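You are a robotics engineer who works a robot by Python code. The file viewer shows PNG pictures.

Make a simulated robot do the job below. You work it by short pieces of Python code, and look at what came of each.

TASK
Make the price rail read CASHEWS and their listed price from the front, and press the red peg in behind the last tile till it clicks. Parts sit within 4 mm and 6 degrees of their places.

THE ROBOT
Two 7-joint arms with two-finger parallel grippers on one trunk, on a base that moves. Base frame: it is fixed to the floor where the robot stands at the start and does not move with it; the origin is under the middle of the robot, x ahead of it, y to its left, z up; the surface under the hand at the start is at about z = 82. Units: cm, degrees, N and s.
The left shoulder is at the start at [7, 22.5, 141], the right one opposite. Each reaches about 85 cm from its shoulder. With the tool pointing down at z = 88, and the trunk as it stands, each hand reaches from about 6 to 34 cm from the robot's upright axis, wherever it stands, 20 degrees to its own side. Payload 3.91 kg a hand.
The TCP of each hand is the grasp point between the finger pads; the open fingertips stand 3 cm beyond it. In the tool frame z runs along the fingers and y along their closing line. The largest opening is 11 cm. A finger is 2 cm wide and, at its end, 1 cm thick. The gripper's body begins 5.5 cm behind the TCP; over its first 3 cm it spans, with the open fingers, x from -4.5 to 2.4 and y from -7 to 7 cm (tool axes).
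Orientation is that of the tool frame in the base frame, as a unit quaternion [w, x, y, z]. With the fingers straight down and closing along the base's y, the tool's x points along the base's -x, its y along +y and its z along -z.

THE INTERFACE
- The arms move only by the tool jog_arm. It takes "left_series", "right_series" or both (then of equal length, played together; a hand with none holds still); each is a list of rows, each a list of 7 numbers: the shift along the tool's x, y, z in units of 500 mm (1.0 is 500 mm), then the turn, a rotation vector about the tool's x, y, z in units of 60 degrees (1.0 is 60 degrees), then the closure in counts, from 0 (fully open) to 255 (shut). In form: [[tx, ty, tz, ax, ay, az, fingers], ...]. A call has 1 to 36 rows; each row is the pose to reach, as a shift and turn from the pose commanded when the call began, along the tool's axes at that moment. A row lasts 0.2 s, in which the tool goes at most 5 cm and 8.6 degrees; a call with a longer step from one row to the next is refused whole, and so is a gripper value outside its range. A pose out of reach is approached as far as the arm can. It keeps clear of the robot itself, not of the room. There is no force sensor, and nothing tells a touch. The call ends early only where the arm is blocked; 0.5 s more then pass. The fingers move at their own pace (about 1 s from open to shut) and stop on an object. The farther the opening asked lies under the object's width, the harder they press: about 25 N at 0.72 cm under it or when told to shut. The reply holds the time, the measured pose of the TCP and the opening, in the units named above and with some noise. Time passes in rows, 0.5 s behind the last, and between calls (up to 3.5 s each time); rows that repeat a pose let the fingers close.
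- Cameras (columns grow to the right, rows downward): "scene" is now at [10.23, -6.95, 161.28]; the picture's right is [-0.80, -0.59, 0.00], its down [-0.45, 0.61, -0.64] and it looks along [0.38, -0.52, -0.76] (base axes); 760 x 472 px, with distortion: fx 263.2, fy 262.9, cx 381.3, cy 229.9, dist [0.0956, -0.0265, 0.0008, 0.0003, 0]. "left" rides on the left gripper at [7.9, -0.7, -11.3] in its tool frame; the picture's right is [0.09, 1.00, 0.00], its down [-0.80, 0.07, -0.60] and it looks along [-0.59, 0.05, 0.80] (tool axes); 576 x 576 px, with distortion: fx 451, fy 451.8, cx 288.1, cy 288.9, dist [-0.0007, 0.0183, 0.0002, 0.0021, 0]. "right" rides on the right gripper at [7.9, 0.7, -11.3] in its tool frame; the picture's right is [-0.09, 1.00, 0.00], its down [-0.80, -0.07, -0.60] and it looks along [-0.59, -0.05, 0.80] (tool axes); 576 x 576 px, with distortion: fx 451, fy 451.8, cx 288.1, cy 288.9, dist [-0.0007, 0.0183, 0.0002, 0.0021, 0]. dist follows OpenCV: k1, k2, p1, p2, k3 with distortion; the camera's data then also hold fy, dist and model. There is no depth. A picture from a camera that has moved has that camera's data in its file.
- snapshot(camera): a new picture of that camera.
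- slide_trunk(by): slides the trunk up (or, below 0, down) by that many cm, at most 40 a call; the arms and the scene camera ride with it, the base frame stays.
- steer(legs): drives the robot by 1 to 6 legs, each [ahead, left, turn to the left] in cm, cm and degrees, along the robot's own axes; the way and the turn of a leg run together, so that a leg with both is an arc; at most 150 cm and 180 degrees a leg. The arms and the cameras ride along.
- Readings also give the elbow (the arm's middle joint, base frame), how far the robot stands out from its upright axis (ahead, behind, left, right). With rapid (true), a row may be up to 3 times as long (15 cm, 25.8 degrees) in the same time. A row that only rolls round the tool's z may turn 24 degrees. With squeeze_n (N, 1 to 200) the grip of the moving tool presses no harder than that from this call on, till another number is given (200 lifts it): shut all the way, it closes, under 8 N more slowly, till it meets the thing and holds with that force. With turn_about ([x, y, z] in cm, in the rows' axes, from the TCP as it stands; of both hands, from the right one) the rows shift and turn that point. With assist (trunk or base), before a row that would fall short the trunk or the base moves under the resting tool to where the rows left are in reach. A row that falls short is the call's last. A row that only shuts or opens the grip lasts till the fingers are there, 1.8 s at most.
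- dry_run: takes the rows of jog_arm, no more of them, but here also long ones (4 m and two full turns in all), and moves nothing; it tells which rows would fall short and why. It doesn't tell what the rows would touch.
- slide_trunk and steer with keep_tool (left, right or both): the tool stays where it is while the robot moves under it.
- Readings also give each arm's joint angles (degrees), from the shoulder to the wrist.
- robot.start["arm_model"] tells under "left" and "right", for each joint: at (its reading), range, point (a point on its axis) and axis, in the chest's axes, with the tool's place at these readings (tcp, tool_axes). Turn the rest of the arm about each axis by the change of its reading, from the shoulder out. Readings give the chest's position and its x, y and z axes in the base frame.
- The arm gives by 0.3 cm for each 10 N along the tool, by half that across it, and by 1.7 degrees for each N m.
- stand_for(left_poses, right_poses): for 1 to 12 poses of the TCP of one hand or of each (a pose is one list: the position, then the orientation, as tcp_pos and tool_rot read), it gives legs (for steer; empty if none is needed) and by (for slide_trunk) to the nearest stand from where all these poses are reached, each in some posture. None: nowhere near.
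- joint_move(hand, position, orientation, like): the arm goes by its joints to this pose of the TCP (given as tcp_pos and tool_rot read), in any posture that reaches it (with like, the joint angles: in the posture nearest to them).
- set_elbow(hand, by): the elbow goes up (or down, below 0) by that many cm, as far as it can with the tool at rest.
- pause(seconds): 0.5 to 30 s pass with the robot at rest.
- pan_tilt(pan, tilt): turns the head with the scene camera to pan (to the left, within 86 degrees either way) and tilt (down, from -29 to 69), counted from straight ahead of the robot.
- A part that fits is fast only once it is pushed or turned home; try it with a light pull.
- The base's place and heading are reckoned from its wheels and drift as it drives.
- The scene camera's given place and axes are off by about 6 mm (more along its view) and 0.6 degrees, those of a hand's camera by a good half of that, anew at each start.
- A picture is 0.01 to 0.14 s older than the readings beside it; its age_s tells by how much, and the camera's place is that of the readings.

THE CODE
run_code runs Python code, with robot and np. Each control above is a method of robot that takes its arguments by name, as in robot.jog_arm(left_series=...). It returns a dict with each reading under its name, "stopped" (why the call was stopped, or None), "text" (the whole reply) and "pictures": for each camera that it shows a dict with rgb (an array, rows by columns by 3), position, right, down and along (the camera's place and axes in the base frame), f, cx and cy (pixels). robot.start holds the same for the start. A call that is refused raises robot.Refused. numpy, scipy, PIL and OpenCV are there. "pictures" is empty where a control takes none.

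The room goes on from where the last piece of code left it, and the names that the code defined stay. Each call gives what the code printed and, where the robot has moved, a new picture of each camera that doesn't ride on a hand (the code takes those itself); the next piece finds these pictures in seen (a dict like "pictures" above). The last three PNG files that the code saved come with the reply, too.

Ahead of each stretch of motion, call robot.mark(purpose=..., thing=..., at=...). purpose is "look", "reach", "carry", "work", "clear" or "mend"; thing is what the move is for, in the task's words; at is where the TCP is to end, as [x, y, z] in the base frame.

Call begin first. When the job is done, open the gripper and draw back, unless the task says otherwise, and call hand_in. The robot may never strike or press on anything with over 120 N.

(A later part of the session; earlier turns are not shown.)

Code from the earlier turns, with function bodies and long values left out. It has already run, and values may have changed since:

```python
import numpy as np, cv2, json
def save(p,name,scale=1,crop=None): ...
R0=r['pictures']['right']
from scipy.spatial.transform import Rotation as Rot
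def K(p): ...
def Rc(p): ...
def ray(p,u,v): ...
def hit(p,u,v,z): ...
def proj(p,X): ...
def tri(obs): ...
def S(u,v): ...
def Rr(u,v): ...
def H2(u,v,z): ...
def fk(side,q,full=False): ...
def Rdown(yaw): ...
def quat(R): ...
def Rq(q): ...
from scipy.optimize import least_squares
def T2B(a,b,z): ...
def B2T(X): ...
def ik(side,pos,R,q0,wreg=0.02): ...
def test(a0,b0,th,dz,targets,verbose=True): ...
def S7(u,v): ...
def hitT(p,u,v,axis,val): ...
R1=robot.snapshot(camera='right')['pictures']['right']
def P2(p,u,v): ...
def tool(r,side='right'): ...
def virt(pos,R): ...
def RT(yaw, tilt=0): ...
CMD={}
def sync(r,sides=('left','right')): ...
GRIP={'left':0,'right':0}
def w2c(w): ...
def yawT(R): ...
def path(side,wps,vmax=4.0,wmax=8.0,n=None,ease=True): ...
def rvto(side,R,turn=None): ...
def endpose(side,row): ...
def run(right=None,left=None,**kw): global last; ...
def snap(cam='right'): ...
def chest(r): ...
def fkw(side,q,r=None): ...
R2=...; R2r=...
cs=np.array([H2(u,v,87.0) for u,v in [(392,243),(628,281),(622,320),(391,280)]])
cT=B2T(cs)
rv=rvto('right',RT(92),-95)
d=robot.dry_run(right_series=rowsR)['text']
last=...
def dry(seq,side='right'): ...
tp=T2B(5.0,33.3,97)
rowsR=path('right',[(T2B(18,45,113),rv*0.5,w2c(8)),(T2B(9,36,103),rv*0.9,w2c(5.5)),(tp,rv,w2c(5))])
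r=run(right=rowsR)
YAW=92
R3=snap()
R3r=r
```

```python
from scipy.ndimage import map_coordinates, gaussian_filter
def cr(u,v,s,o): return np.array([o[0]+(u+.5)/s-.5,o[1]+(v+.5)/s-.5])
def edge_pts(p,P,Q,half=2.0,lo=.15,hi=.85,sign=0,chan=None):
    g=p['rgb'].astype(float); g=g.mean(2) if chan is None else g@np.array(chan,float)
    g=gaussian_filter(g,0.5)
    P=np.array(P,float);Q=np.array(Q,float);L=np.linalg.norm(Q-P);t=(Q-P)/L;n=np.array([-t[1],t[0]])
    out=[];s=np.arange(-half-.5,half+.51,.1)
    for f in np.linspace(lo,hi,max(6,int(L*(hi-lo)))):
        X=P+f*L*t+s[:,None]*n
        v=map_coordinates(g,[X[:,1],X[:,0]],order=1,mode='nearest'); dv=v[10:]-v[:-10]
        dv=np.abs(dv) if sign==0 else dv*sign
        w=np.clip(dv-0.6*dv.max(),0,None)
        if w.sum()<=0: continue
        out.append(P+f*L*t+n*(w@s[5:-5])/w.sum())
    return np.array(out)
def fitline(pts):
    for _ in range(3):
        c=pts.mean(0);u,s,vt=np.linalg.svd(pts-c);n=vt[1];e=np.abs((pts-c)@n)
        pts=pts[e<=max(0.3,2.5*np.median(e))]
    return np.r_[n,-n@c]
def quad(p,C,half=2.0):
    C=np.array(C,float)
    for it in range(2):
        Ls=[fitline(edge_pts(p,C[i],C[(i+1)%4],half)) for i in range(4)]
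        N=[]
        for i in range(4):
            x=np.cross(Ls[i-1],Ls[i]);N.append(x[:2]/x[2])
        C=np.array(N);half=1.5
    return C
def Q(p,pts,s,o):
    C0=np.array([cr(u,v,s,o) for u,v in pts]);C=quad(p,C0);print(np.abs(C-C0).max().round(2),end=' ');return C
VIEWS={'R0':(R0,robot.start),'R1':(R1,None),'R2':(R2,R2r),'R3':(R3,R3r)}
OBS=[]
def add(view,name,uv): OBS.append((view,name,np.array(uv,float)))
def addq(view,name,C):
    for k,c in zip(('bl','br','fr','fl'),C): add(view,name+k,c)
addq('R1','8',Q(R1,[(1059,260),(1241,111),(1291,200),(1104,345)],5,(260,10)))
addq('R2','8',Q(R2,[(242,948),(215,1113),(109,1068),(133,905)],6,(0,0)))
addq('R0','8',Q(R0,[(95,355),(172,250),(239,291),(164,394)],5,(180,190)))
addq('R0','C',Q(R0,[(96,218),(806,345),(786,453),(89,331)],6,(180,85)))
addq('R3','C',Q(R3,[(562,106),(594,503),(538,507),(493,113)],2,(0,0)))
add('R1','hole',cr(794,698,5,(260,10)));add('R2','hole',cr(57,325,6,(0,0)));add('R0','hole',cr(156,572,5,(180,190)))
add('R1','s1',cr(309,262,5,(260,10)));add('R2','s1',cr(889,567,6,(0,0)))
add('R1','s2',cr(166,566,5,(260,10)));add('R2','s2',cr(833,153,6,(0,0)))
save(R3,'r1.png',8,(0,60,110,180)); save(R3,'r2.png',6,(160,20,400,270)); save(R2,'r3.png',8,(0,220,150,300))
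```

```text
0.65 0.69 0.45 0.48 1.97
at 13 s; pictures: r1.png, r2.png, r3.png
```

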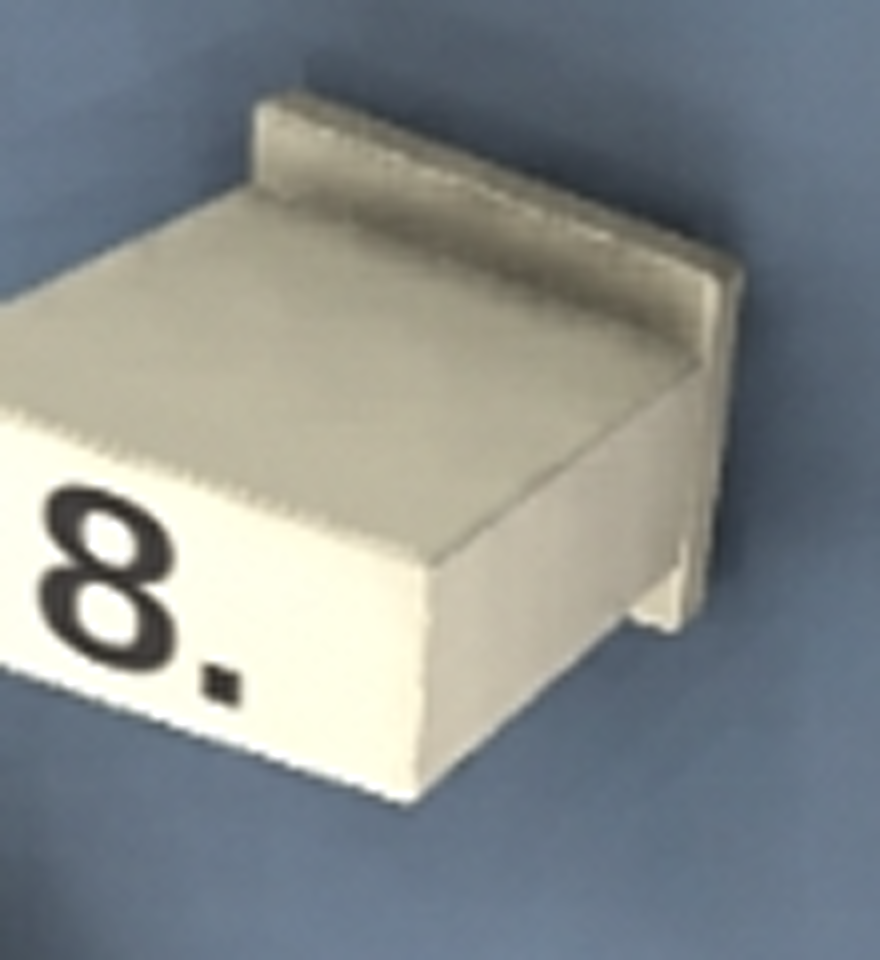

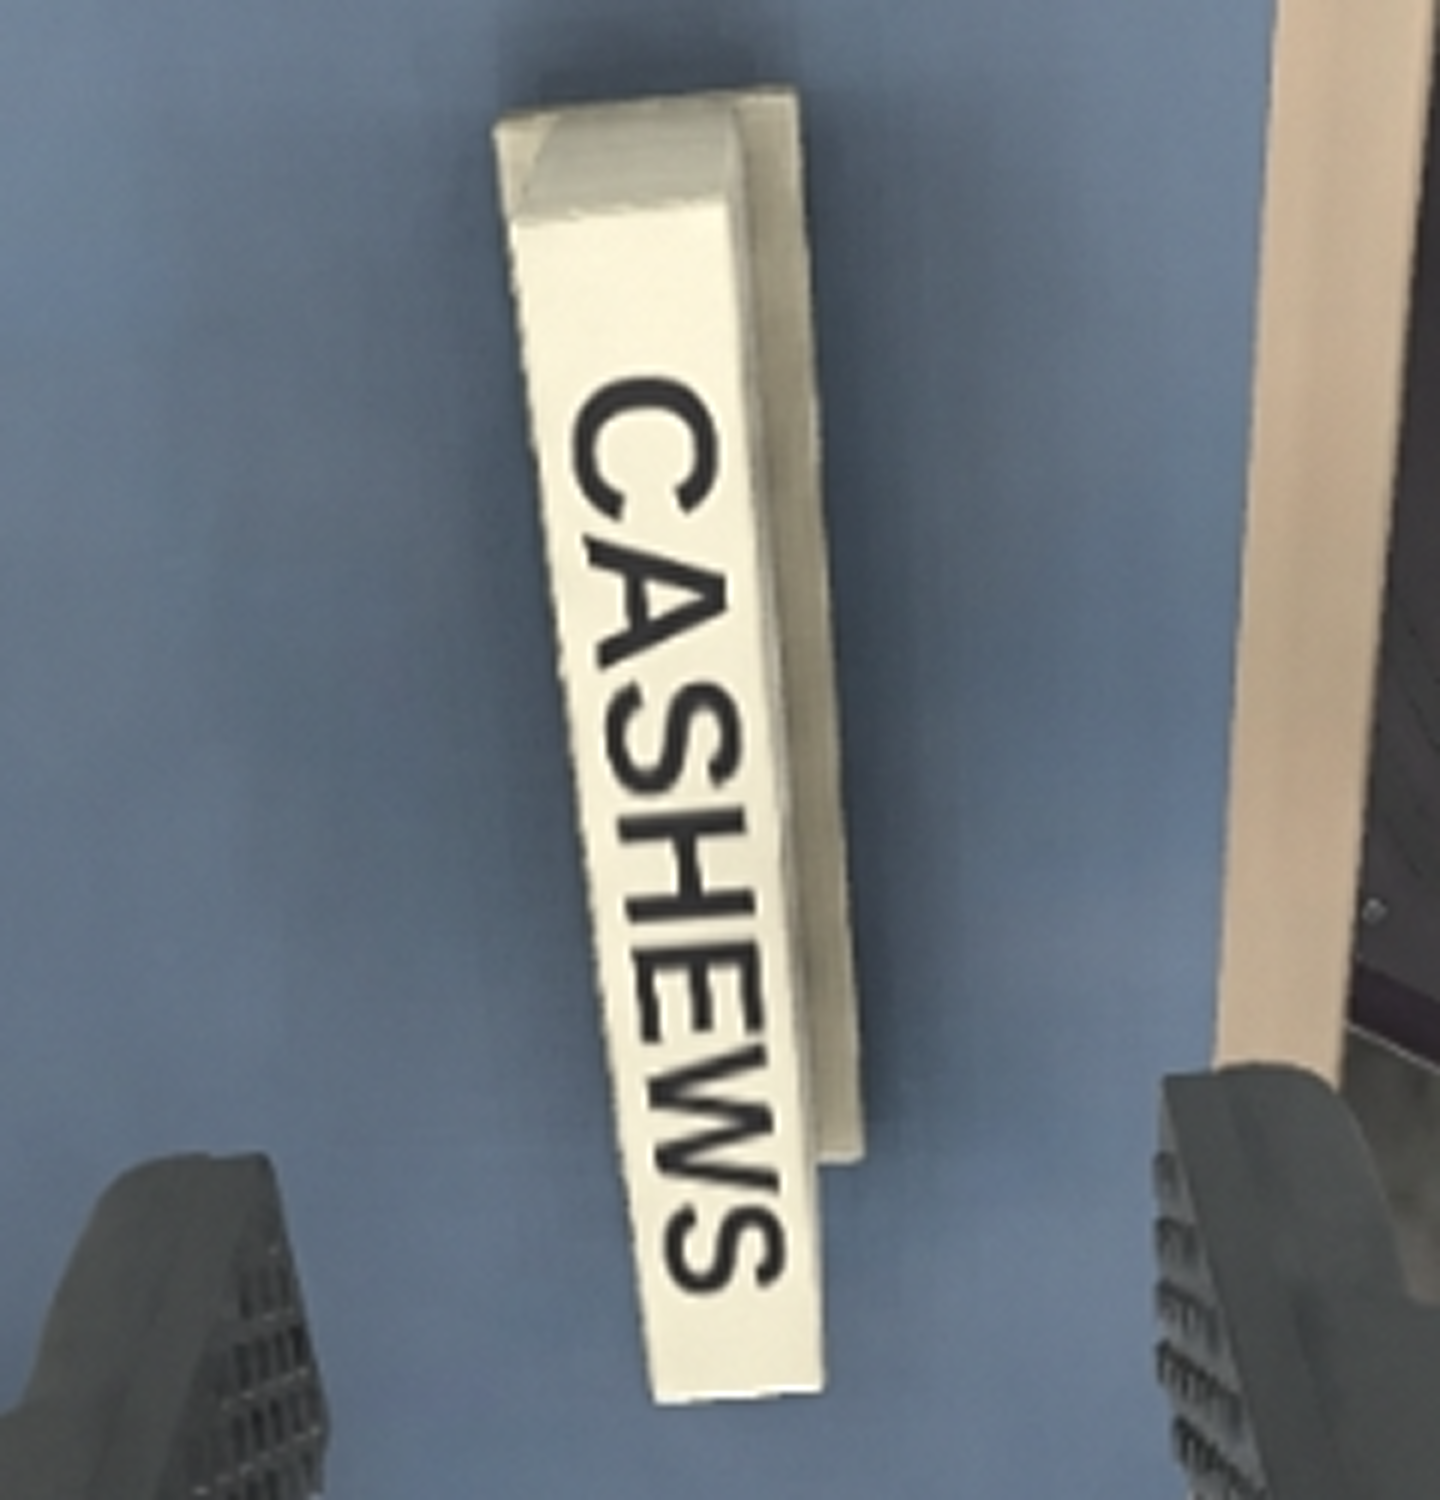

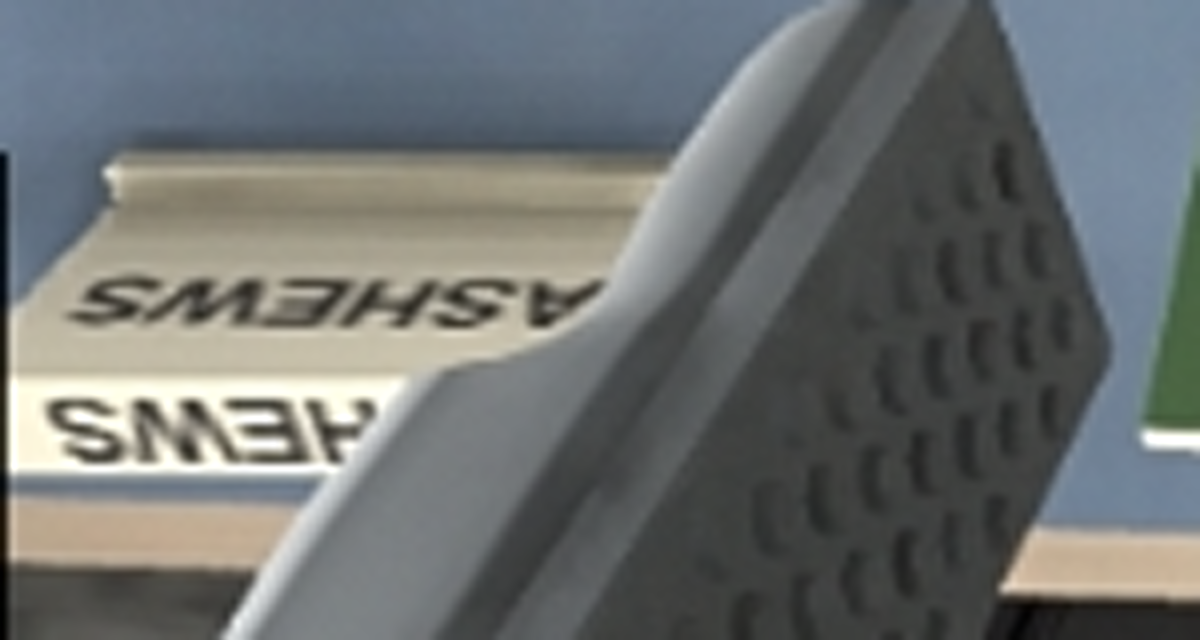

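```python
OBS=[o for o in OBS if not(o[0]=='R3')]
addq('R3','C',Q(R3,[(727,203),(823,1390),(655,1403),(514,224)],6,(160,20)))
add('R3','8br',cr(428,568,8,(0,60)));add('R3','8fr',cr(410,805,8,(0,60)))
add('R3','f8br',cr(742,266,8,(0,60)));add('R3','f8bl',cr(297,88,8,(0,60)))
add('R2','f8bl',cr(405,857,6,(0,0)));add('R2','f8br',cr(378,1000,6,(0,0)))
add('R1','f8bl',cr(948,176,5,(260,10)));add('R1','f8br',cr(1116,46,5,(260,10)));add('R0','f8br',cr(187,118,5,(180,190)))
add('R1','card',cr(513,176,2,(0,0)));add('R2','card',cr(383,75,2,(0,0)))
add('R1','green',cr(613,27,2,(0,0)));add('R2','green',cr(311,423,2,(0,0)))
PICS={'R0':R0,'R1':R1,'R2':R2,'R3':R3}
TIPS=[(-5.09/2,cr(268,1155,6,(160,20))),(5.09/2,cr(1164,1077,6,(160,20))),(-5.5,cr(245,440,2,(0,0))),(5.5,cr(879,385,2,(0,0)))]
# nominal mount from several pictures
ms=[]
for p,r_ in ((R0,robot.start),(R2,R2r),(R3,R3r)):
    p_,R_=tool(r_); ms.append((R_.T@(p['position']-p_),R_.T@Rc(p))); print(ms[-1][0])
CAMp=np.mean([m[0] for m in ms],0); CAMR=Rot.from_matrix([m[1] for m in ms]).mean().as_matrix()
def fix(p,c=None,dv=None):
    c=CAL if c is None else c
    M=Rot.from_matrix(Rc(p)).as_matrix(); d=dict(p); pos=np.array(p['position'])+M@c[:3]; M=M@Rot.from_rotvec(np.radians(c[3:6])).as_matrix()
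    if dv is not None: pos=pos+dv[:3]; M=Rot.from_rotvec(np.radians(dv[3:6])).as_matrix()@M
    d['position']=pos; d['right'],d['down'],d['along']=M.T; return d
def toolcam(c=None):
    d=dict(R1); d['position']=CAMp; d['right'],d['down'],d['along']=CAMR.T; return fix(d,c)
SAMEZ=[['8bl','8br','8fr','8fl','Cbl','Cbr','Cfr','Cfl'],['f8bl','f8br'],['s1','s2']]
def BA(verbose=True):
    global CAL,PTS,DV
    names=sorted(set(o[1] for o in OBS)); vs=list(PICS)
    X0=[]
    for n in names:
        ob=[(PICS[v],*uv) for v,m,uv in OBS if m==n]
        X0.append(tri(ob)[0] if len(ob)>1 else hit(*ob[0],86))
    nv=len(vs)
    def f(x):
        c=x[:6];tip=x[6:9];dv=x[9:9+6*nv].reshape(-1,6);X=x[9+6*nv:].reshape(-1,3);res=[]
        for i,v in enumerate(vs):
            ob=[o for o in OBS if o[0]==v]
            if ob:
                pp=fix(PICS[v],c,dv[i]); e=proj(pp,[X[names.index(o[1])] for o in ob])-np.array([o[2] for o in ob]); res+=list(e.ravel()/0.4)
            res+=list(dv[i]/(np.array([1,1,.05,.06,.06,.7]) if v=='R0' else np.array([.03,.03,.03,.06,.06,.06])))
        tc=toolcam(c)
        for y,uv in TIPS: res+=list((proj(tc,[tip[0],y+np.sign(y)*tip[1],tip[2]])[0]-uv)/0.8)
        res+=list((tip-np.array([.9,0,3]))/np.array([.2,.1,.1])); res+=list(c/np.array([.3,.3,.3,.35,.35,.35]))
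        for g in SAMEZ:
            z=np.array([X[names.index(n),2] for n in g if n in names]); res+=list((z-z.mean())/0.02)
        return np.array(res)
    x0=np.r_[np.zeros(6),.9,0,3,np.zeros(6*nv),np.ravel(X0)]
    s=least_squares(f,x0,loss='soft_l1',f_scale=2); x=s.x
    sd=np.sqrt(np.diag(np.linalg.inv(s.jac.T@s.jac)))
    CAL=x[:6]; DV=dict(zip(vs,x[9:9+6*nv].reshape(-1,6))); PTS=dict(zip(names,x[9+6*nv:].reshape(-1,3)))
    print('cal',CAL,'sd',sd[:6],'tip',x[6:9],'rms',np.sqrt(np.mean(s.fun**2)).round(2),'max',np.abs(s.fun).max().round(1))
    if verbose:
        for v in vs: print(v,DV[v])
        for i,n in enumerate(names): print(n,B2T(PTS[n]),sd[9+6*nv+3*i:][:3])
BA()
def tileinfo(C):
    C=B2T(np.array(C)); d=(C[1]+C[2]-C[0]-C[3])/2; e=(C[2]+C[3]-C[0]-C[1])/2
    L=np.linalg.norm(d);W=np.linalg.norm(e)
    y1=np.degrees(np.arctan2(-d[1],d[0])); y2=np.degrees(np.arctan2(-e[1],e[0]))+90; y2+=360*round((y1-y2)/360)
    yaw=(y1*L*L+y2*W*W)/(L*L+W*W)
    print('centre',C.mean(0),'L %.2f W %.2f read-dir yaw %.1f (%.1f %.1f)'%(L,W,yaw,y1,y2)); return C.mean(0),yaw
for n in 'C8': tileinfo([PTS[n+k] for k in ('bl','br','fr','fl')])
```

```text
0.97 [  7.78   0.74 -11.28]
[  7.92   0.64 -11.3 ]
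[  7.86   0.56 -11.24]
cal [ 0.35 -0.16 -0.22 -0.3  -0.16  0.16] sd [0.03 0.1  0.13 0.09 0.09 0.1 ] tip [1.02 0.08 3.01] rms 0.54 max 2.7
R0 [ 0.07 -0.53 -0.04 -0.    0.03 -0.38]
R1 [-0.   -0.02 -0.   -0.03 -0.01  0.01]
R2 [ 0.01  0.   -0.   -0.01 -0.01 -0.04]
R3 [-0.01  0.01  0.02  0.05 -0.01  0.02]
8bl [18.23 36.59 87.14] [0.05 0.05 0.17]
8br [15.51 35.36 87.15] [0.05 0.05 0.17]
8fl [18.85 35.18 87.15] [0.05 0.05 0.17]
8fr [16.16 33.95 87.14] [0.05 0.05 0.17]
Cbl [ 4.65 37.98 87.14] [0.04 0.06 0.17]
Cbr [ 4.42 28.05 87.14] [0.05 0.08 0.17]
Cfl [ 6.21 37.91 87.15] [0.04 0.06 0.17]
Cfr [ 6.   28.   87.14] [0.05 0.08 0.17]
card [27.7  50.67 82.64] [0.05 0.05 0.21]
f8bl [17.94 37.05 82.02] [0.05 0.05 0.18]
f8br [15.33 35.77 82.02] [0.05 0.05 0.18]
green [19.6  50.3  99.62] [0.04 0.03 0.16]
hole [26.12 35.07 83.97] [0.06 0.06 0.18]
s1 [23.29 46.57 84.21] [0.04 0.05 0.19]
s2 [28.68 46.66 84.21] [0.05 0.05 0.19]
centre [ 5.32 32.99 87.14] L 9.92 W 1.57 read-dir yaw 91.3 (91.3 92.3)
centre [17.19 35.27 87.15] L 2.97 W 1.55 read-dir yaw 155.6 (155.6 155.7)
at 13 s; pictures: none, as the robot has not moved
```

```python
ss=[robot.snapshot(camera='right') for i in range(5)]
print(ss[0].keys())
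for s in ss: p=s['pictures']['right']; print(p['position'],np.round(p['along'],4).tolist(),s.get('right_tcp_pos'))
print(R3['position'],np.round(R3['along'],4).tolist())
```

```text
dict_keys(['stopped', 'text', 'taken', 'pictures'])
[ 35.55 -62.   108.38] [0.2042, 0.5576, -0.8047] None
[ 35.55 -62.   108.38] [0.2042, 0.5576, -0.8047] None
[ 35.55 -62.   108.38] [0.2042, 0.5576, -0.8047] None
[ 35.55 -62.   108.38] [0.2042, 0.5576, -0.8047] None
[ 35.55 -62.   108.38] [0.2042, 0.5576, -0.8047] None
[ 35.55 -62.   108.38] [0.2042, 0.5576, -0.8047]
at 13 s; pictures: none, as the robot has not moved
```

```python
MOUNTS=[m[0] for m in ms]+[np.array([7.9,0.83,-11.27])]
CAMp=np.mean(MOUNTS,0)
def camtool(p):
    R=Rot.from_matrix(Rc(p)@CAMR.T).as_matrix(); return np.array(p['position'])-R@CAMp,R
def look(name=None,resync=False):
    p=snap(); pt,Rt=tool(last); MOUNTS.append(Rt.T@(p['position']-pt))
    pos,R=camtool(p)
    print('camtool',B2T(pos),'yaw %.2f'%yawT(R),'vs cmd',B2T(pos)-B2T(CMD['right'][0]),np.degrees(Rot.from_matrix(CMD['right'][1].T@R).as_rotvec()))
    if resync: CMD['right']=(pos,R)
    if name: PICS[name]=p
    return p
def go(wps,vmax=4.0,wmax=8.0,tail=[],test=True,n=None,**kw):
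    """wps: (a,b,z,yaw,width or None); yaw continuous with YAW"""
    global YAW
    W=[(T2B(a,b,z),rvto('right',RT(y),y-YAW),None if w is None else w2c(w)) for a,b,z,y,w in wps]
    rows=path('right',W,vmax,wmax,n=n)
    for w in tail: rows.append(rows[-1][:6]+[rows[-1][6] if w is None else w2c(w)])
    if test:
        d=robot.dry_run(right_series=rows)['text']
        if not d.startswith('every'): print('NOT RUN',d); return None
    print(len(rows),'rows'); r=run(right=rows,**kw); YAW=wps[-1][3]; return r
CMD['right']=camtool(R3); print(B2T(CMD['right'][0]),yawT(CMD['right'][1]))
robot.mark(purpose="reach",thing="CASHEWS tile",at=T2B(5.32,33.0,87.1).tolist())
r=go([(5.32,33.0,92,91.3,4.2),(5.32,33.0,87.1,91.3,3.6)],vmax=3,tail=[0])
R4=look('R4'); save(R4,'r.png',2)
```

```text
[ 4.91 33.31 97.1 ] 91.96267196077275
7 rows
right T [ 5.51 33.06 86.98] yaw 91.15 err [ 0.19  0.06 -0.12] [ 0.07 -0.09  0.15] w 1.57 q [-5.5, 60.6, -41.6, 111.1, -53.4, -43.6, 44.7] elbow [  0.41  60.21 125.38]
t 15.5 stopped None base [8.38, -33.77, 12.6] chest [8.96, -33.86, 141.03]
camtool [ 5.47 33.07 87.  ] yaw 91.21 vs cmd [ 0.15  0.07 -0.1 ] [ 0.08 -0.23  0.09]
at 16 s; pictures: scene, r.png
```

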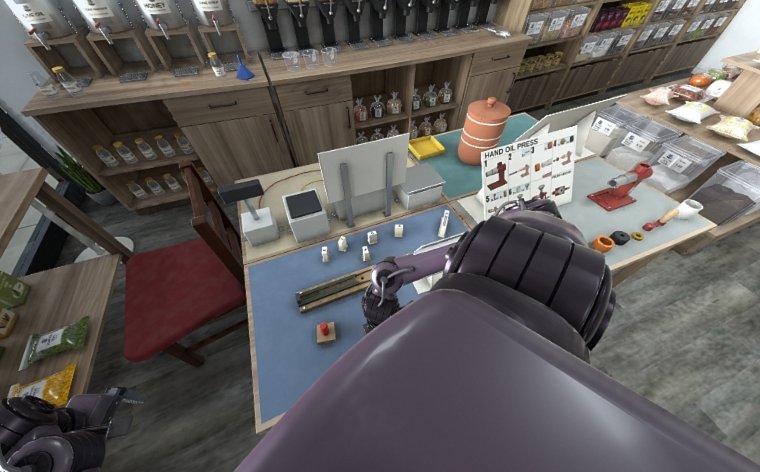

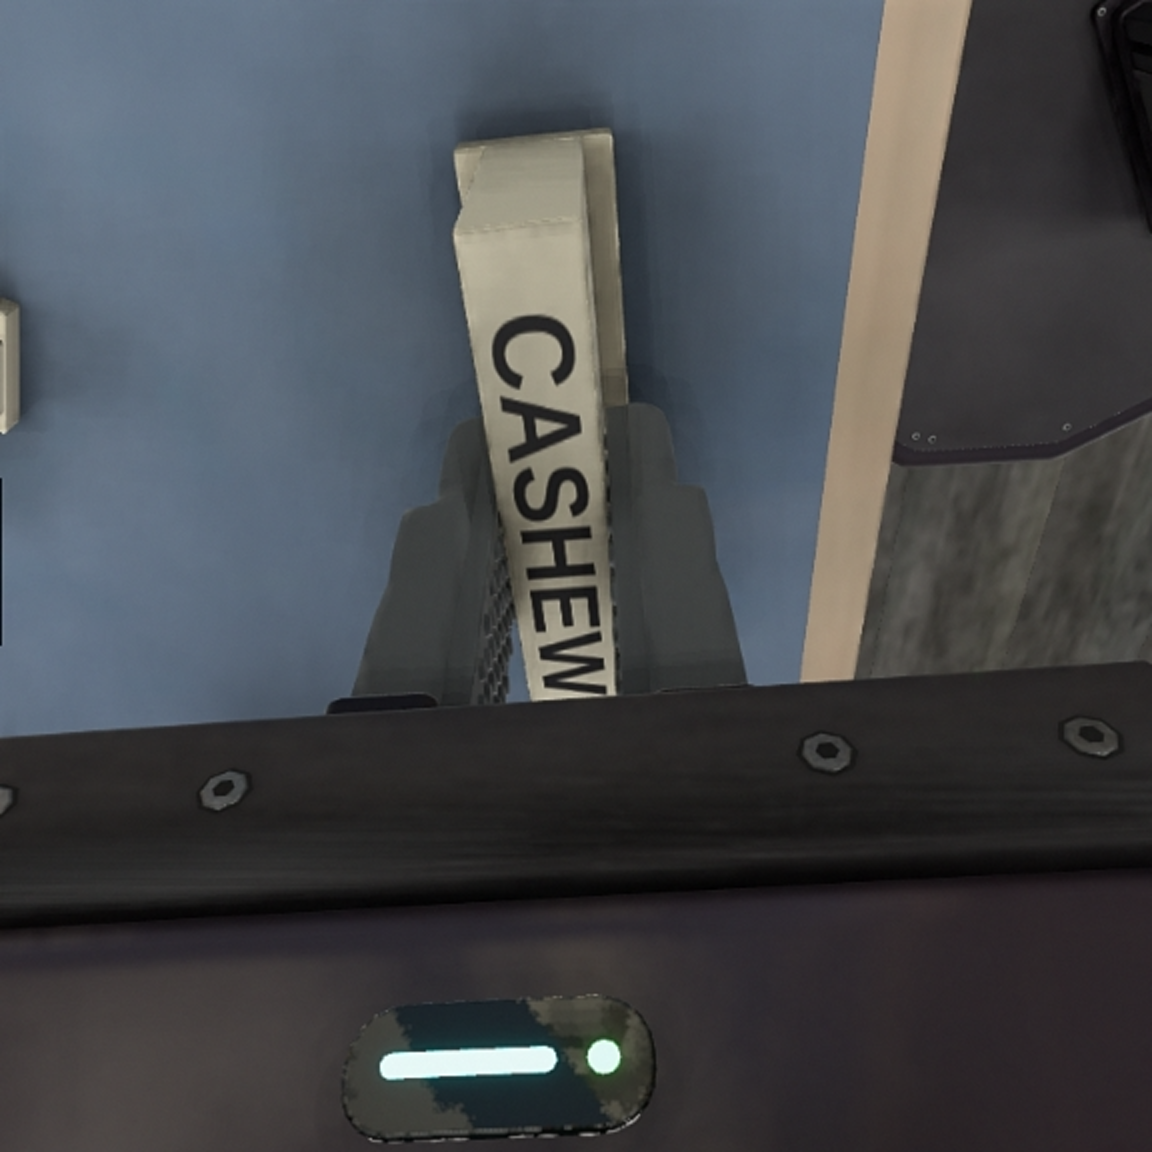

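```python
CALR4=fix(R4); tc=toolcam()
print('top',hit(tc,*cr(453,234,2,(0,0)),-0.14),hit(tc,*cr(583,220,2,(0,0)),-0.14))
print('foot',hit(tc,*cr(454,150,2,(0,0)),4.55),hit(tc,*cr(611,128,2,(0,0)),4.95))
f1=fix(R1,dv=DV['R1']); f2=fix(R2,dv=DV['R2']); f0=fix(R0,dv=DV['R0'])
def TT(p,u,v,s,o,z): return B2T(hit(p,*cr(u,v,s,o),z))
o=(260,10)
print('guide ends',TT(f1,222,293,5,o,84.3),TT(f1,131,482,5,o,84.3))
print('taper start',TT(f1,760,580,5,o,84.3),TT(f1,690,755,5,o,84.3))
print('lip corner outer',TT(f1,942,662,5,o,84.9),TT(f1,825,846,5,o,84.9))
print('lip inner',TT(f1,955,738,5,o,84.9),TT(f1,892,818,5,o,84.9),TT(f1,1575,1040,5,o,84.9),TT(f1,1575,1152,5,o,84.9))
print('s3',TT(f1,1508,1211,5,o,84.2),'s4',TT(f0,1015,628,5,(180,190),84.2))
print('card top',hitT(f2,*cr(287,548,2,(0,0)),1,50.2))
def armpts(a,b,z,yaw,q0):
    c,Rch=chest(last); q,e=ik('right',Rch.T@(T2B(a,b,z)-c),Rch.T@RT(yaw),np.array(q0,float)); P=B2T(fk('right',q,True)[2]@Rch.T+c); return q,e,P
def clear(P):
    cs=np.array([[18.1,b,105] for b in np.arange(50,76,1.)]); best=[]
    for i,j in ((3,4),(4,5),(5,6)):
        seg=P[i]+np.linspace(0,1,30)[:,None]*(P[j]-P[i]); best.append(np.linalg.norm(seg[:,None]-cs[None],axis=2).min())
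    return np.round(best,1)
for q0 in ([10,70,-40,90,-60,-20,-130],[20,60,-50,90,-70,-20,-130],[0,90,-30,90,-50,0,-130]):
    for pose in ((26.1,40,89,270),(26.1,37,89,90),(34,39,87,172)):
        q,e,P=armpts(*pose,q0); print(pose,q.round(0),round(e,2),'elbow',P[3],'j5',P[4],clear(P))
```

```text
top [ 5.05 -0.72 -0.14] [ 5.06  0.85 -0.14]
foot [ 5.08 -1.23  4.55] [5.09 1.34 4.95]
guide ends [24.28 47.7  84.3 ] [27.62 47.84 84.3 ]
taper start [24.52 36.97 84.3 ] [27.75 36.35 84.3 ]
lip corner outer [24.29 33.43 84.9 ] [28.05 33.31 84.9 ]
lip inner [25.34 32.37 84.9 ] [27.07 32.5  84.9 ] [25.34 17.5  84.9 ] [27.27 15.56 84.9 ]
s3 [29.1 15.1 84.2] s4 [23.66 15.07 84.2 ]
card top [ 17.31  50.2  103.78]
(26.1, 40, 89, 270) [  18.   61.  -41.   78.  -65.  -23. -152.] 0.0 elbow [  5.93  57.06 126.84] j5 [ 27.45  42.53 114.92] [14.  13.2 12.8]
(26.1, 37, 89, 90) [ 22.  58. -42.  78. -67. -25.  30.] 0.0 elbow [  6.57  55.53 125.75] j5 [ 27.73  39.79 114.77] [14.5 15.6 15.3]
(34, 39, 87, 172) [ 34.  47. -42.  49. -66. -25. -72.] 0.0 elbow [  9.54  49.75 124.25] j5 [ 34.57  42.1  112.8 ] [14.6 19.2 19.4]
(26.1, 40, 89, 270) [  22.   63.  -47.   79.  -63.  -20. -150.] 0.0 elbow [  6.57  57.1  127.77] j5 [ 27.39  42.24 115.04] [14.4 13.2 12.8]
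(26.1, 37, 89, 90) [ 25.  59. -48.  78. -65. -23.  32.] 0.0 elbow [  7.21  55.6  126.66] j5 [ 27.67  39.49 114.9 ] [15.  15.6 15.3]
(34, 39, 87, 172) [ 36.  49. -49.  49. -65. -21. -69.] 0.0 elbow [ 10.05  49.86 125.02] j5 [ 34.62  41.62 113.  ] [15.2 19.3 19.4]
(26.1, 40, 89, 270) [  19.   61.  -41.   78.  -65.  -22. -152.] 0.0 elbow [  5.97  57.06 126.9 ] j5 [ 27.44  42.52 114.93] [14.1 13.2 12.8]
(26.1, 37, 89, 90) [ 22.  58. -43.  78. -67. -25.  30.] 0.0 elbow [  6.65  55.54 125.87] j5 [ 27.72  39.75 114.79] [14.6 15.6 15.3]
(34, 39, 87, 172) [ 35.  48. -45.  49. -66. -24. -71.] 0.0 elbow [  9.71  49.79 124.5 ] j5 [ 34.59  41.94 112.87] [14.8 19.3 19.4]
at 16 s; pictures: none, as the robot has not moved
```

```python
def railA(b): return 26.12+0.0124*(35.07-b)
robot.mark(purpose="carry",thing="CASHEWS tile",at=T2B(railA(20),20,89).tolist())
wps=[(5.4,33.0,90.5,91.3,None),(8,33.2,94.5,120,None),(17,35,95.2,200,None),(railA(40),40.2,92.5,269.3,None)]
try: r=go(wps,vmax=3.5,wmax=14)
except robot.Refused as e:
    print('refused',e); r=go(wps,vmax=3.5,wmax=8.2)
R5=look('R5'); save(R5,'r.png',2)
```

```text
16 rows
refused row 3 steps farther than a row can; nothing moved
25 rows
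right T [26.18 40.08 92.25] yaw -90.66 err [ 0.12 -0.12 -0.25] [-0.16  0.02 -0.04] w 1.57 q [25.0, 68.3, -49.4, 86.2, -65.8, -18.2, -143.7] elbow [  7.18  58.63 130.27]
t 21.0 stopped None base [8.38, -33.77, 12.6] chest [8.98, -34.03, 141.09]
camtool [26.06 40.22 92.23] yaw -90.62 vs cmd [ 0.01  0.02 -0.27] [-0.06  0.11 -0.08]
at 21 s; pictures: scene, r.png
```

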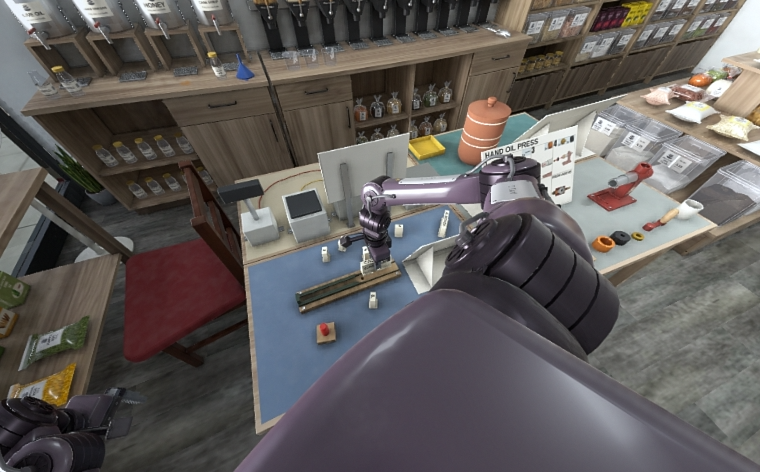

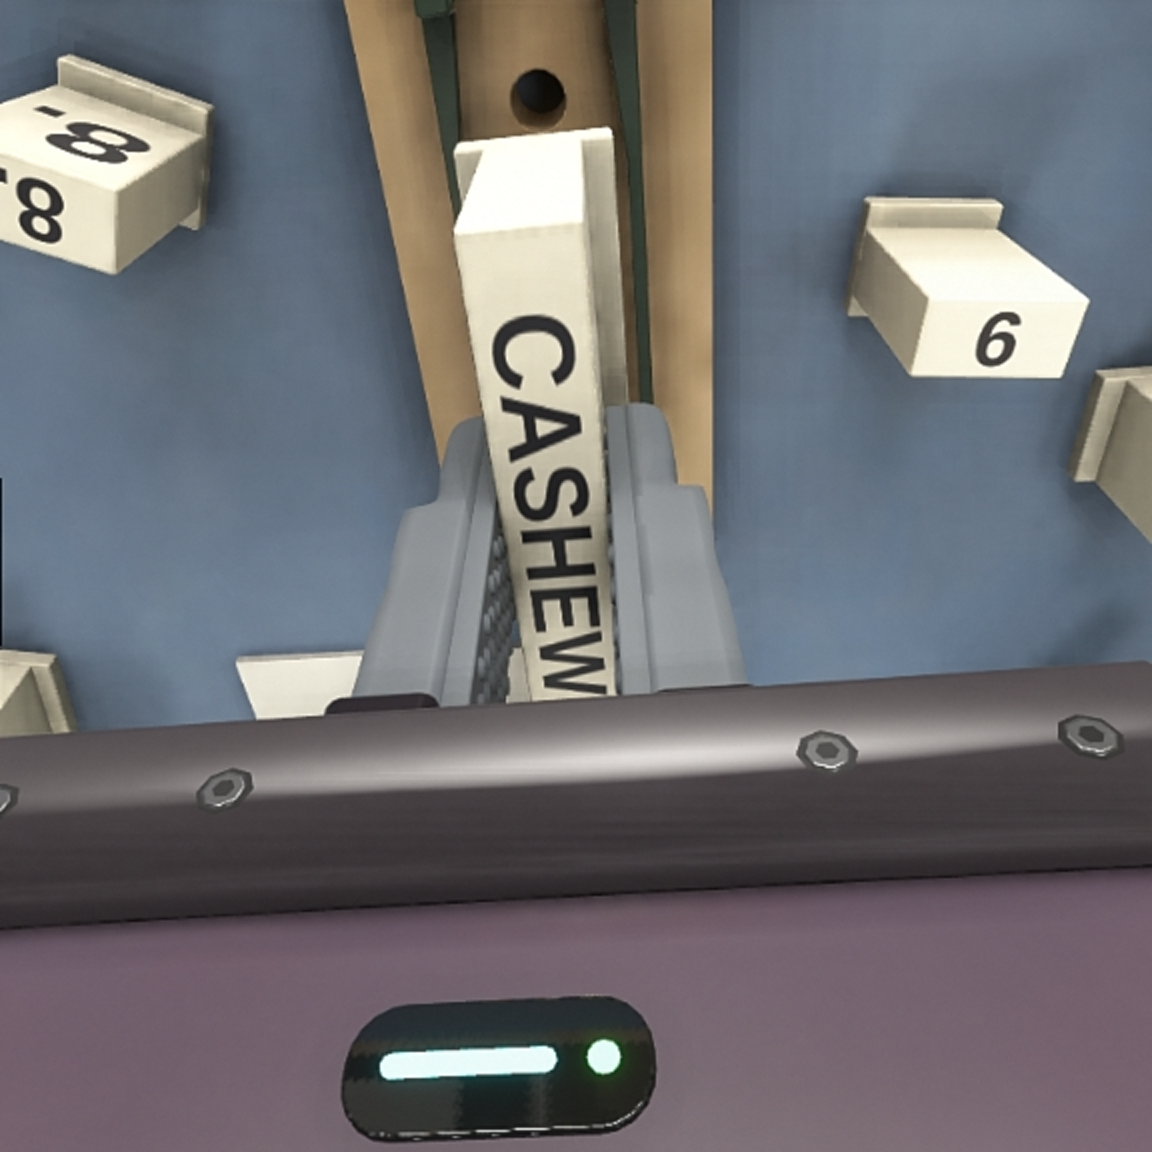

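```python
save(R5,'r1.png',8,(170,0,370,130)); save(R5,'r2.png',8,(0,20,120,150)); save(R5,'r3.png',8,(415,85,576,250))
```

```text
at 21 s; pictures: r1.png, r2.png, r3.png
```

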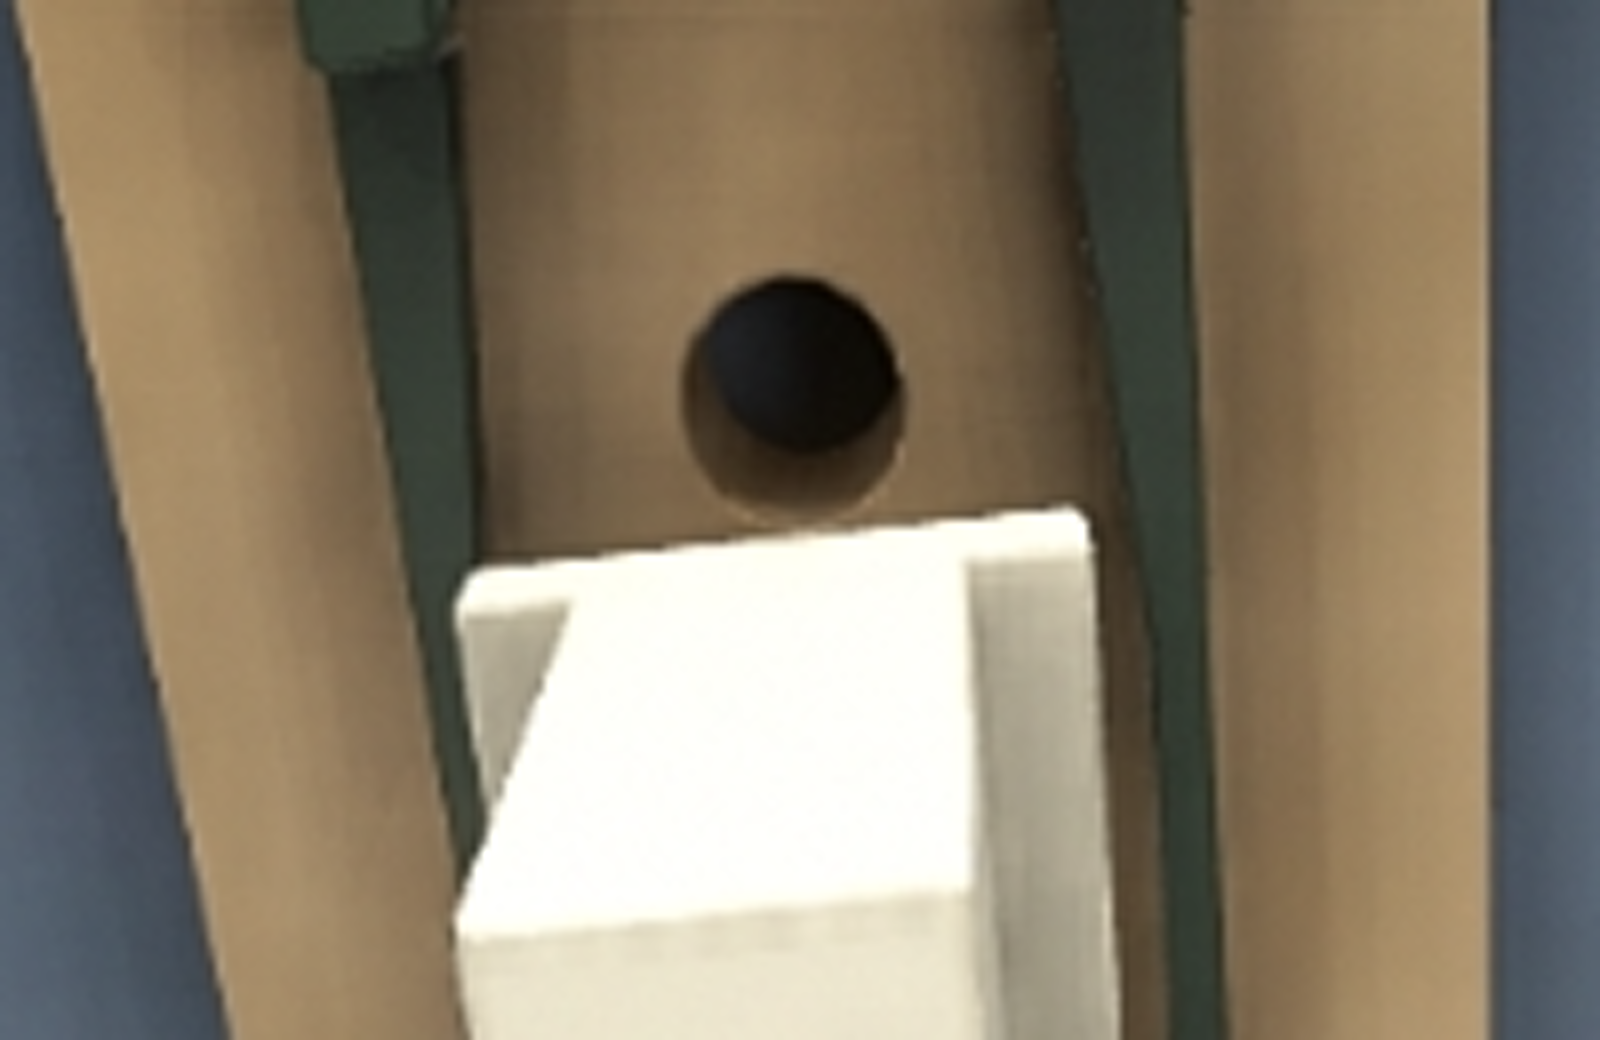

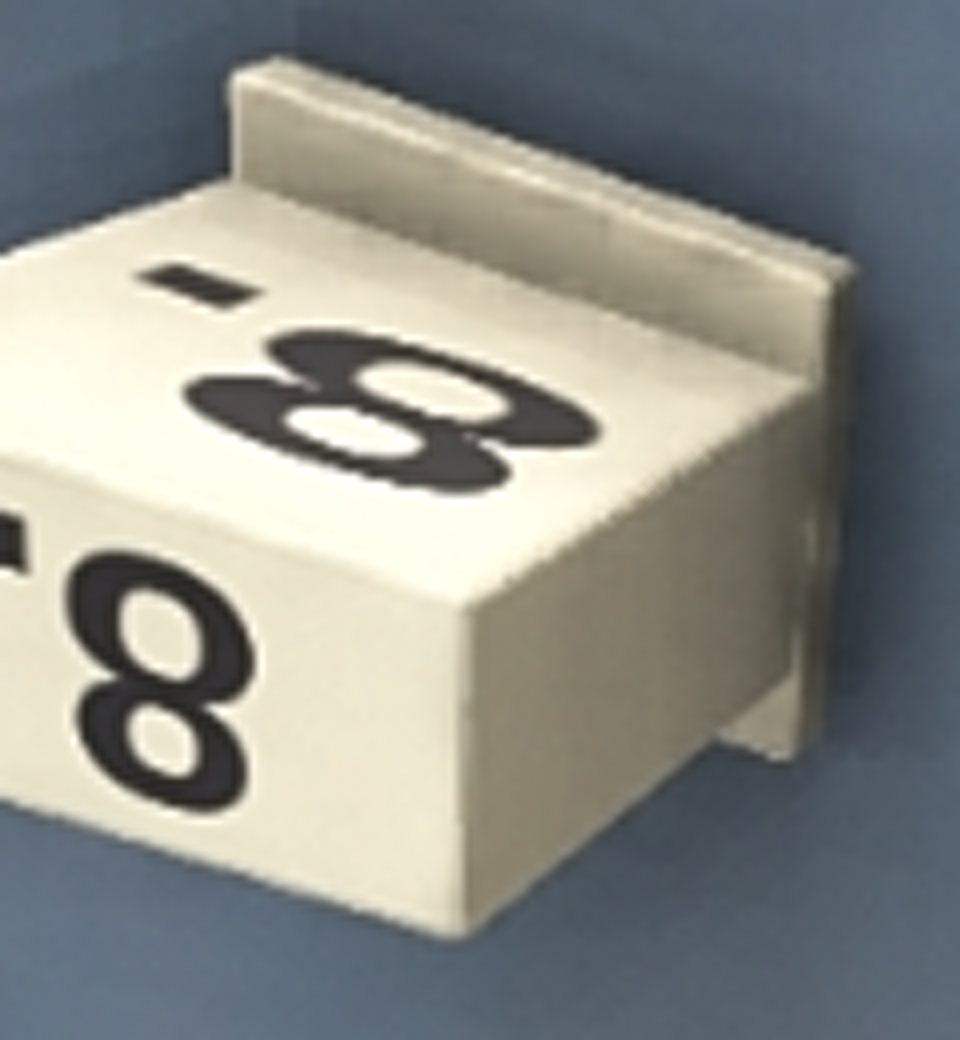

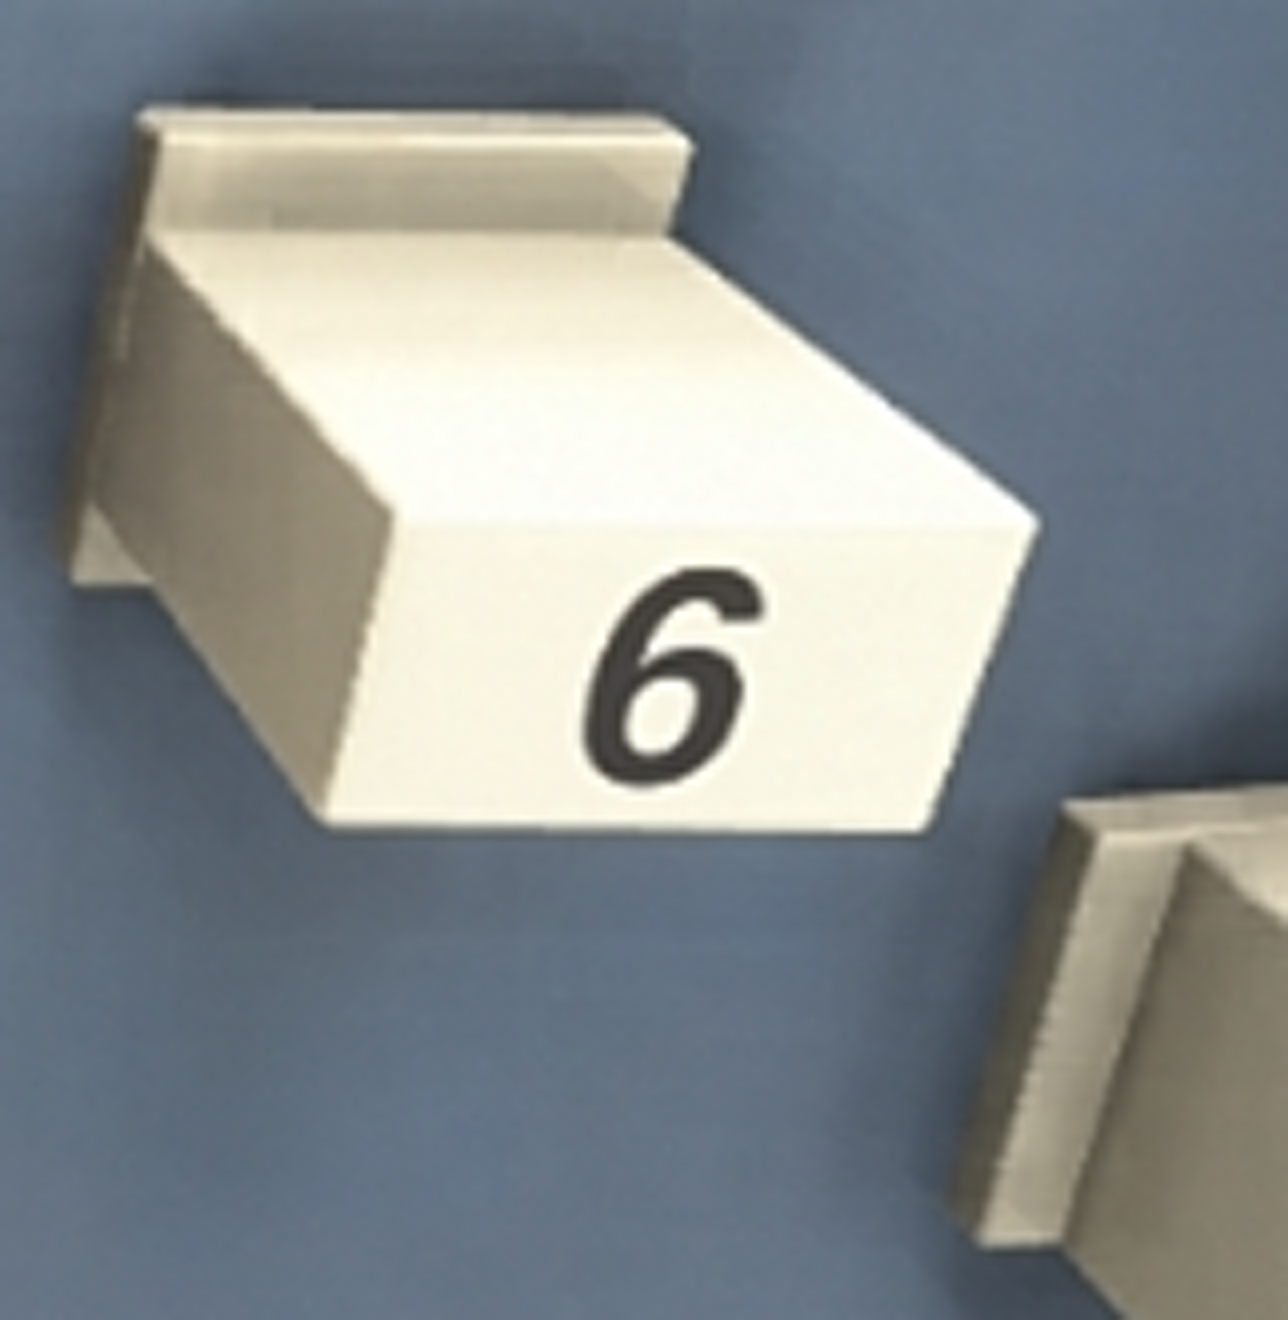

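```python
PICS.pop('R4',None)
add('R5','8fl',cr(467,607,8,(0,20)));add('R5','8bl',cr(462,940,8,(0,20)));add('R5','hole',cr(794,398,8,(170,0)))
for k,uv in zip(('bl','br','fr','fl'),[(394,517),(1040,522),(928,832),(322,826)]): add('R5','6'+k,cr(*uv,8,(415,85)))
addq('R1','6',Q(R1,[(1108,317),(1018,436),(953,399),(1040,278)],5,(130,150)))
SAMEZ[0]+=['6bl','6br','6fr','6fl']
BA()
for n in 'C86': tileinfo([PTS[n+k] for k in ('bl','br','fr','fl')])
ZT=np.mean([PTS[n][2] for n in SAMEZ[0]]); ZR=PTS['hole'][2]
f1=fix(R1,dv=DV['R1']);f5=fix(R5,dv=DV['R5']);f0=fix(R0,dv=DV['R0']);f2=fix(R2,dv=DV['R2'])
C0=Q(R1,[(1525,772),(1420,851),(1375,812),(1480,735)],5,(130,150)); tileinfo([hit(f1,*c,ZT) for c in C0])
o=(170,0)
print('hole rim',[TT(f5,u,v,8,o,ZR) for u,v in [(682,398),(907,398),(794,273),(794,523)]])
print('guides inner',[TT(f5,u,v,8,o,ZR+.4) for u,v in [(445,70),(1058,20),(1150,640),(1170,1030)]])
print('guides outer',[TT(f5,u,v,8,o,ZR+.4) for u,v in [(333,85),(452,860),(1183,30),(1225,1030)]])
print('board edges',[TT(f5,u,v,8,o,ZR) for u,v in [(17,0),(232,1035),(1490,0),(1493,1035)]])
tc=toolcam(); zt=87.0-ZT
print('held top',hit(tc,*cr(462,935,8,o),zt),hit(tc,*cr(972,890,8,o),zt),'foot top',hit(tc,*cr(457,615,8,o),zt+4.6),hit(tc,*cr(1090,555,8,o),zt+4.6))
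print('s3',TT(f1,1508,1211,5,(260,10),PTS['s1'][2]),'s4',TT(f0,1015,628,5,(180,190),PTS['s1'][2]))
```

```text
0.42 cal [ 0.3  -0.13 -0.26 -0.27 -0.13  0.23] sd [0.03 0.09 0.12 0.08 0.09 0.1 ] tip [1.02 0.09 3.01] rms 0.54 max 2.8
R0 [ 0.08 -0.53 -0.04  0.    0.03 -0.39]
R1 [ 0.01 -0.01 -0.03 -0.07 -0.01  0.03]
R2 [-0.   -0.01 -0.   -0.04  0.01 -0.02]
R3 [-0.02  0.01  0.01  0.04  0.02  0.02]
R5 [ 0.01  0.01  0.04 -0.01 -0.02 -0.03]
6bl [33.08 38.65 87.15] [0.04 0.04 0.15]
6br [36.04 39.   87.14] [0.04 0.05 0.15]
6fl [32.93 40.17 87.14] [0.04 0.04 0.15]
6fr [35.87 40.52 87.14] [0.04 0.05 0.15]
8bl [18.24 36.62 87.14] [0.03 0.03 0.15]
8br [15.51 35.39 87.15] [0.03 0.03 0.15]
8fl [18.86 35.24 87.15] [0.03 0.03 0.15]
8fr [16.17 33.98 87.14] [0.04 0.03 0.15]
Cbl [ 4.65 38.   87.14] [0.04 0.04 0.15]
Cbr [ 4.43 28.06 87.14] [0.05 0.05 0.15]
Cfl [ 6.21 37.93 87.15] [0.04 0.04 0.15]
Cfr [ 6.01 28.01 87.14] [0.05 0.05 0.15]
card [27.7  50.7  82.62] [0.04 0.04 0.2 ]
f8bl [17.94 37.07 82.02] [0.04 0.03 0.16]
f8br [15.33 35.8  82.01] [0.04 0.04 0.16]
green [19.61 50.33 99.66] [0.03 0.03 0.16]
hole [26.13 35.08 83.92] [0.03 0.03 0.16]
s1 [23.29 46.6  84.2 ] [0.03 0.04 0.18]
s2 [28.69 46.69 84.2 ] [0.04 0.04 0.18]
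centre [ 5.33 33.   87.14] L 9.93 W 1.57 read-dir yaw 91.3 (91.2 92.2)
centre [17.2  35.31 87.15] L 2.98 W 1.54 read-dir yaw 155.4 (155.3 155.5)
centre [34.48 39.59 87.14] L 2.97 W 1.53 read-dir yaw -6.6 (-6.8 -6.1)
0.82 centre [40.05 26.35 87.14] L 3.00 W 1.56 read-dir yaw -16.8 (-17.0 -16.1)
hole rim [array([25.59, 35.02, 83.92]), array([26.69, 35.13, 83.92]), array([26.2 , 34.55, 83.92]), array([26.06, 35.62, 83.92])]
guides inner [array([24.74, 33.53, 84.32]), array([27.54, 33.64, 84.32]), array([27.78, 36.26, 84.32]), array([27.75, 38.18, 84.32])]
guides outer [array([24.22, 33.53, 84.32]), array([24.13, 36.93, 84.32]), array([28.1 , 33.73, 84.32]), array([28.04, 38.21, 84.32])]
board edges [array([22.78, 33.09, 83.92]), array([22.72, 37.79, 83.92]), array([29.54, 33.8 , 83.92]), array([29.5 , 38.52, 83.92])]
held top [ 5.05 -0.74 -0.14] [ 5.04  0.81 -0.14] foot top [ 5.05 -1.26  4.46] [5.03 1.31 4.46]
s3 [29.11 15.13 84.2 ] s4 [23.7  15.08 84.2 ]
at 21 s; pictures: none, as the robot has not moved
```

```python
def railA(b): return 26.13+0.0125*(35.08-b)
CMD['right']=camtool(R5)
r=go([(railA(40)-0.02,40.2,88.75,269.3,None)],vmax=1.6)
R6=look(); save(R6,'r.png',2)
```

```text
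5 rows
right T [26.07 40.26 88.83] yaw -90.66 err [0.02 0.06 0.08] [-0.07  0.09 -0.04] w 1.57 q [24.4, 64.5, -51.3, 80.5, -61.9, -19.0, -147.5] elbow [  6.53  57.44 128.33]
t 22.3 stopped None base [8.38, -33.77, 12.6] chest [8.88, -33.91, 141.04]
camtool [26.05 40.17 89.08] yaw -90.66 vs cmd [-0.   -0.03  0.33] [ 0.14 -0.05 -0.04]
at 22 s; pictures: scene, r.png
```

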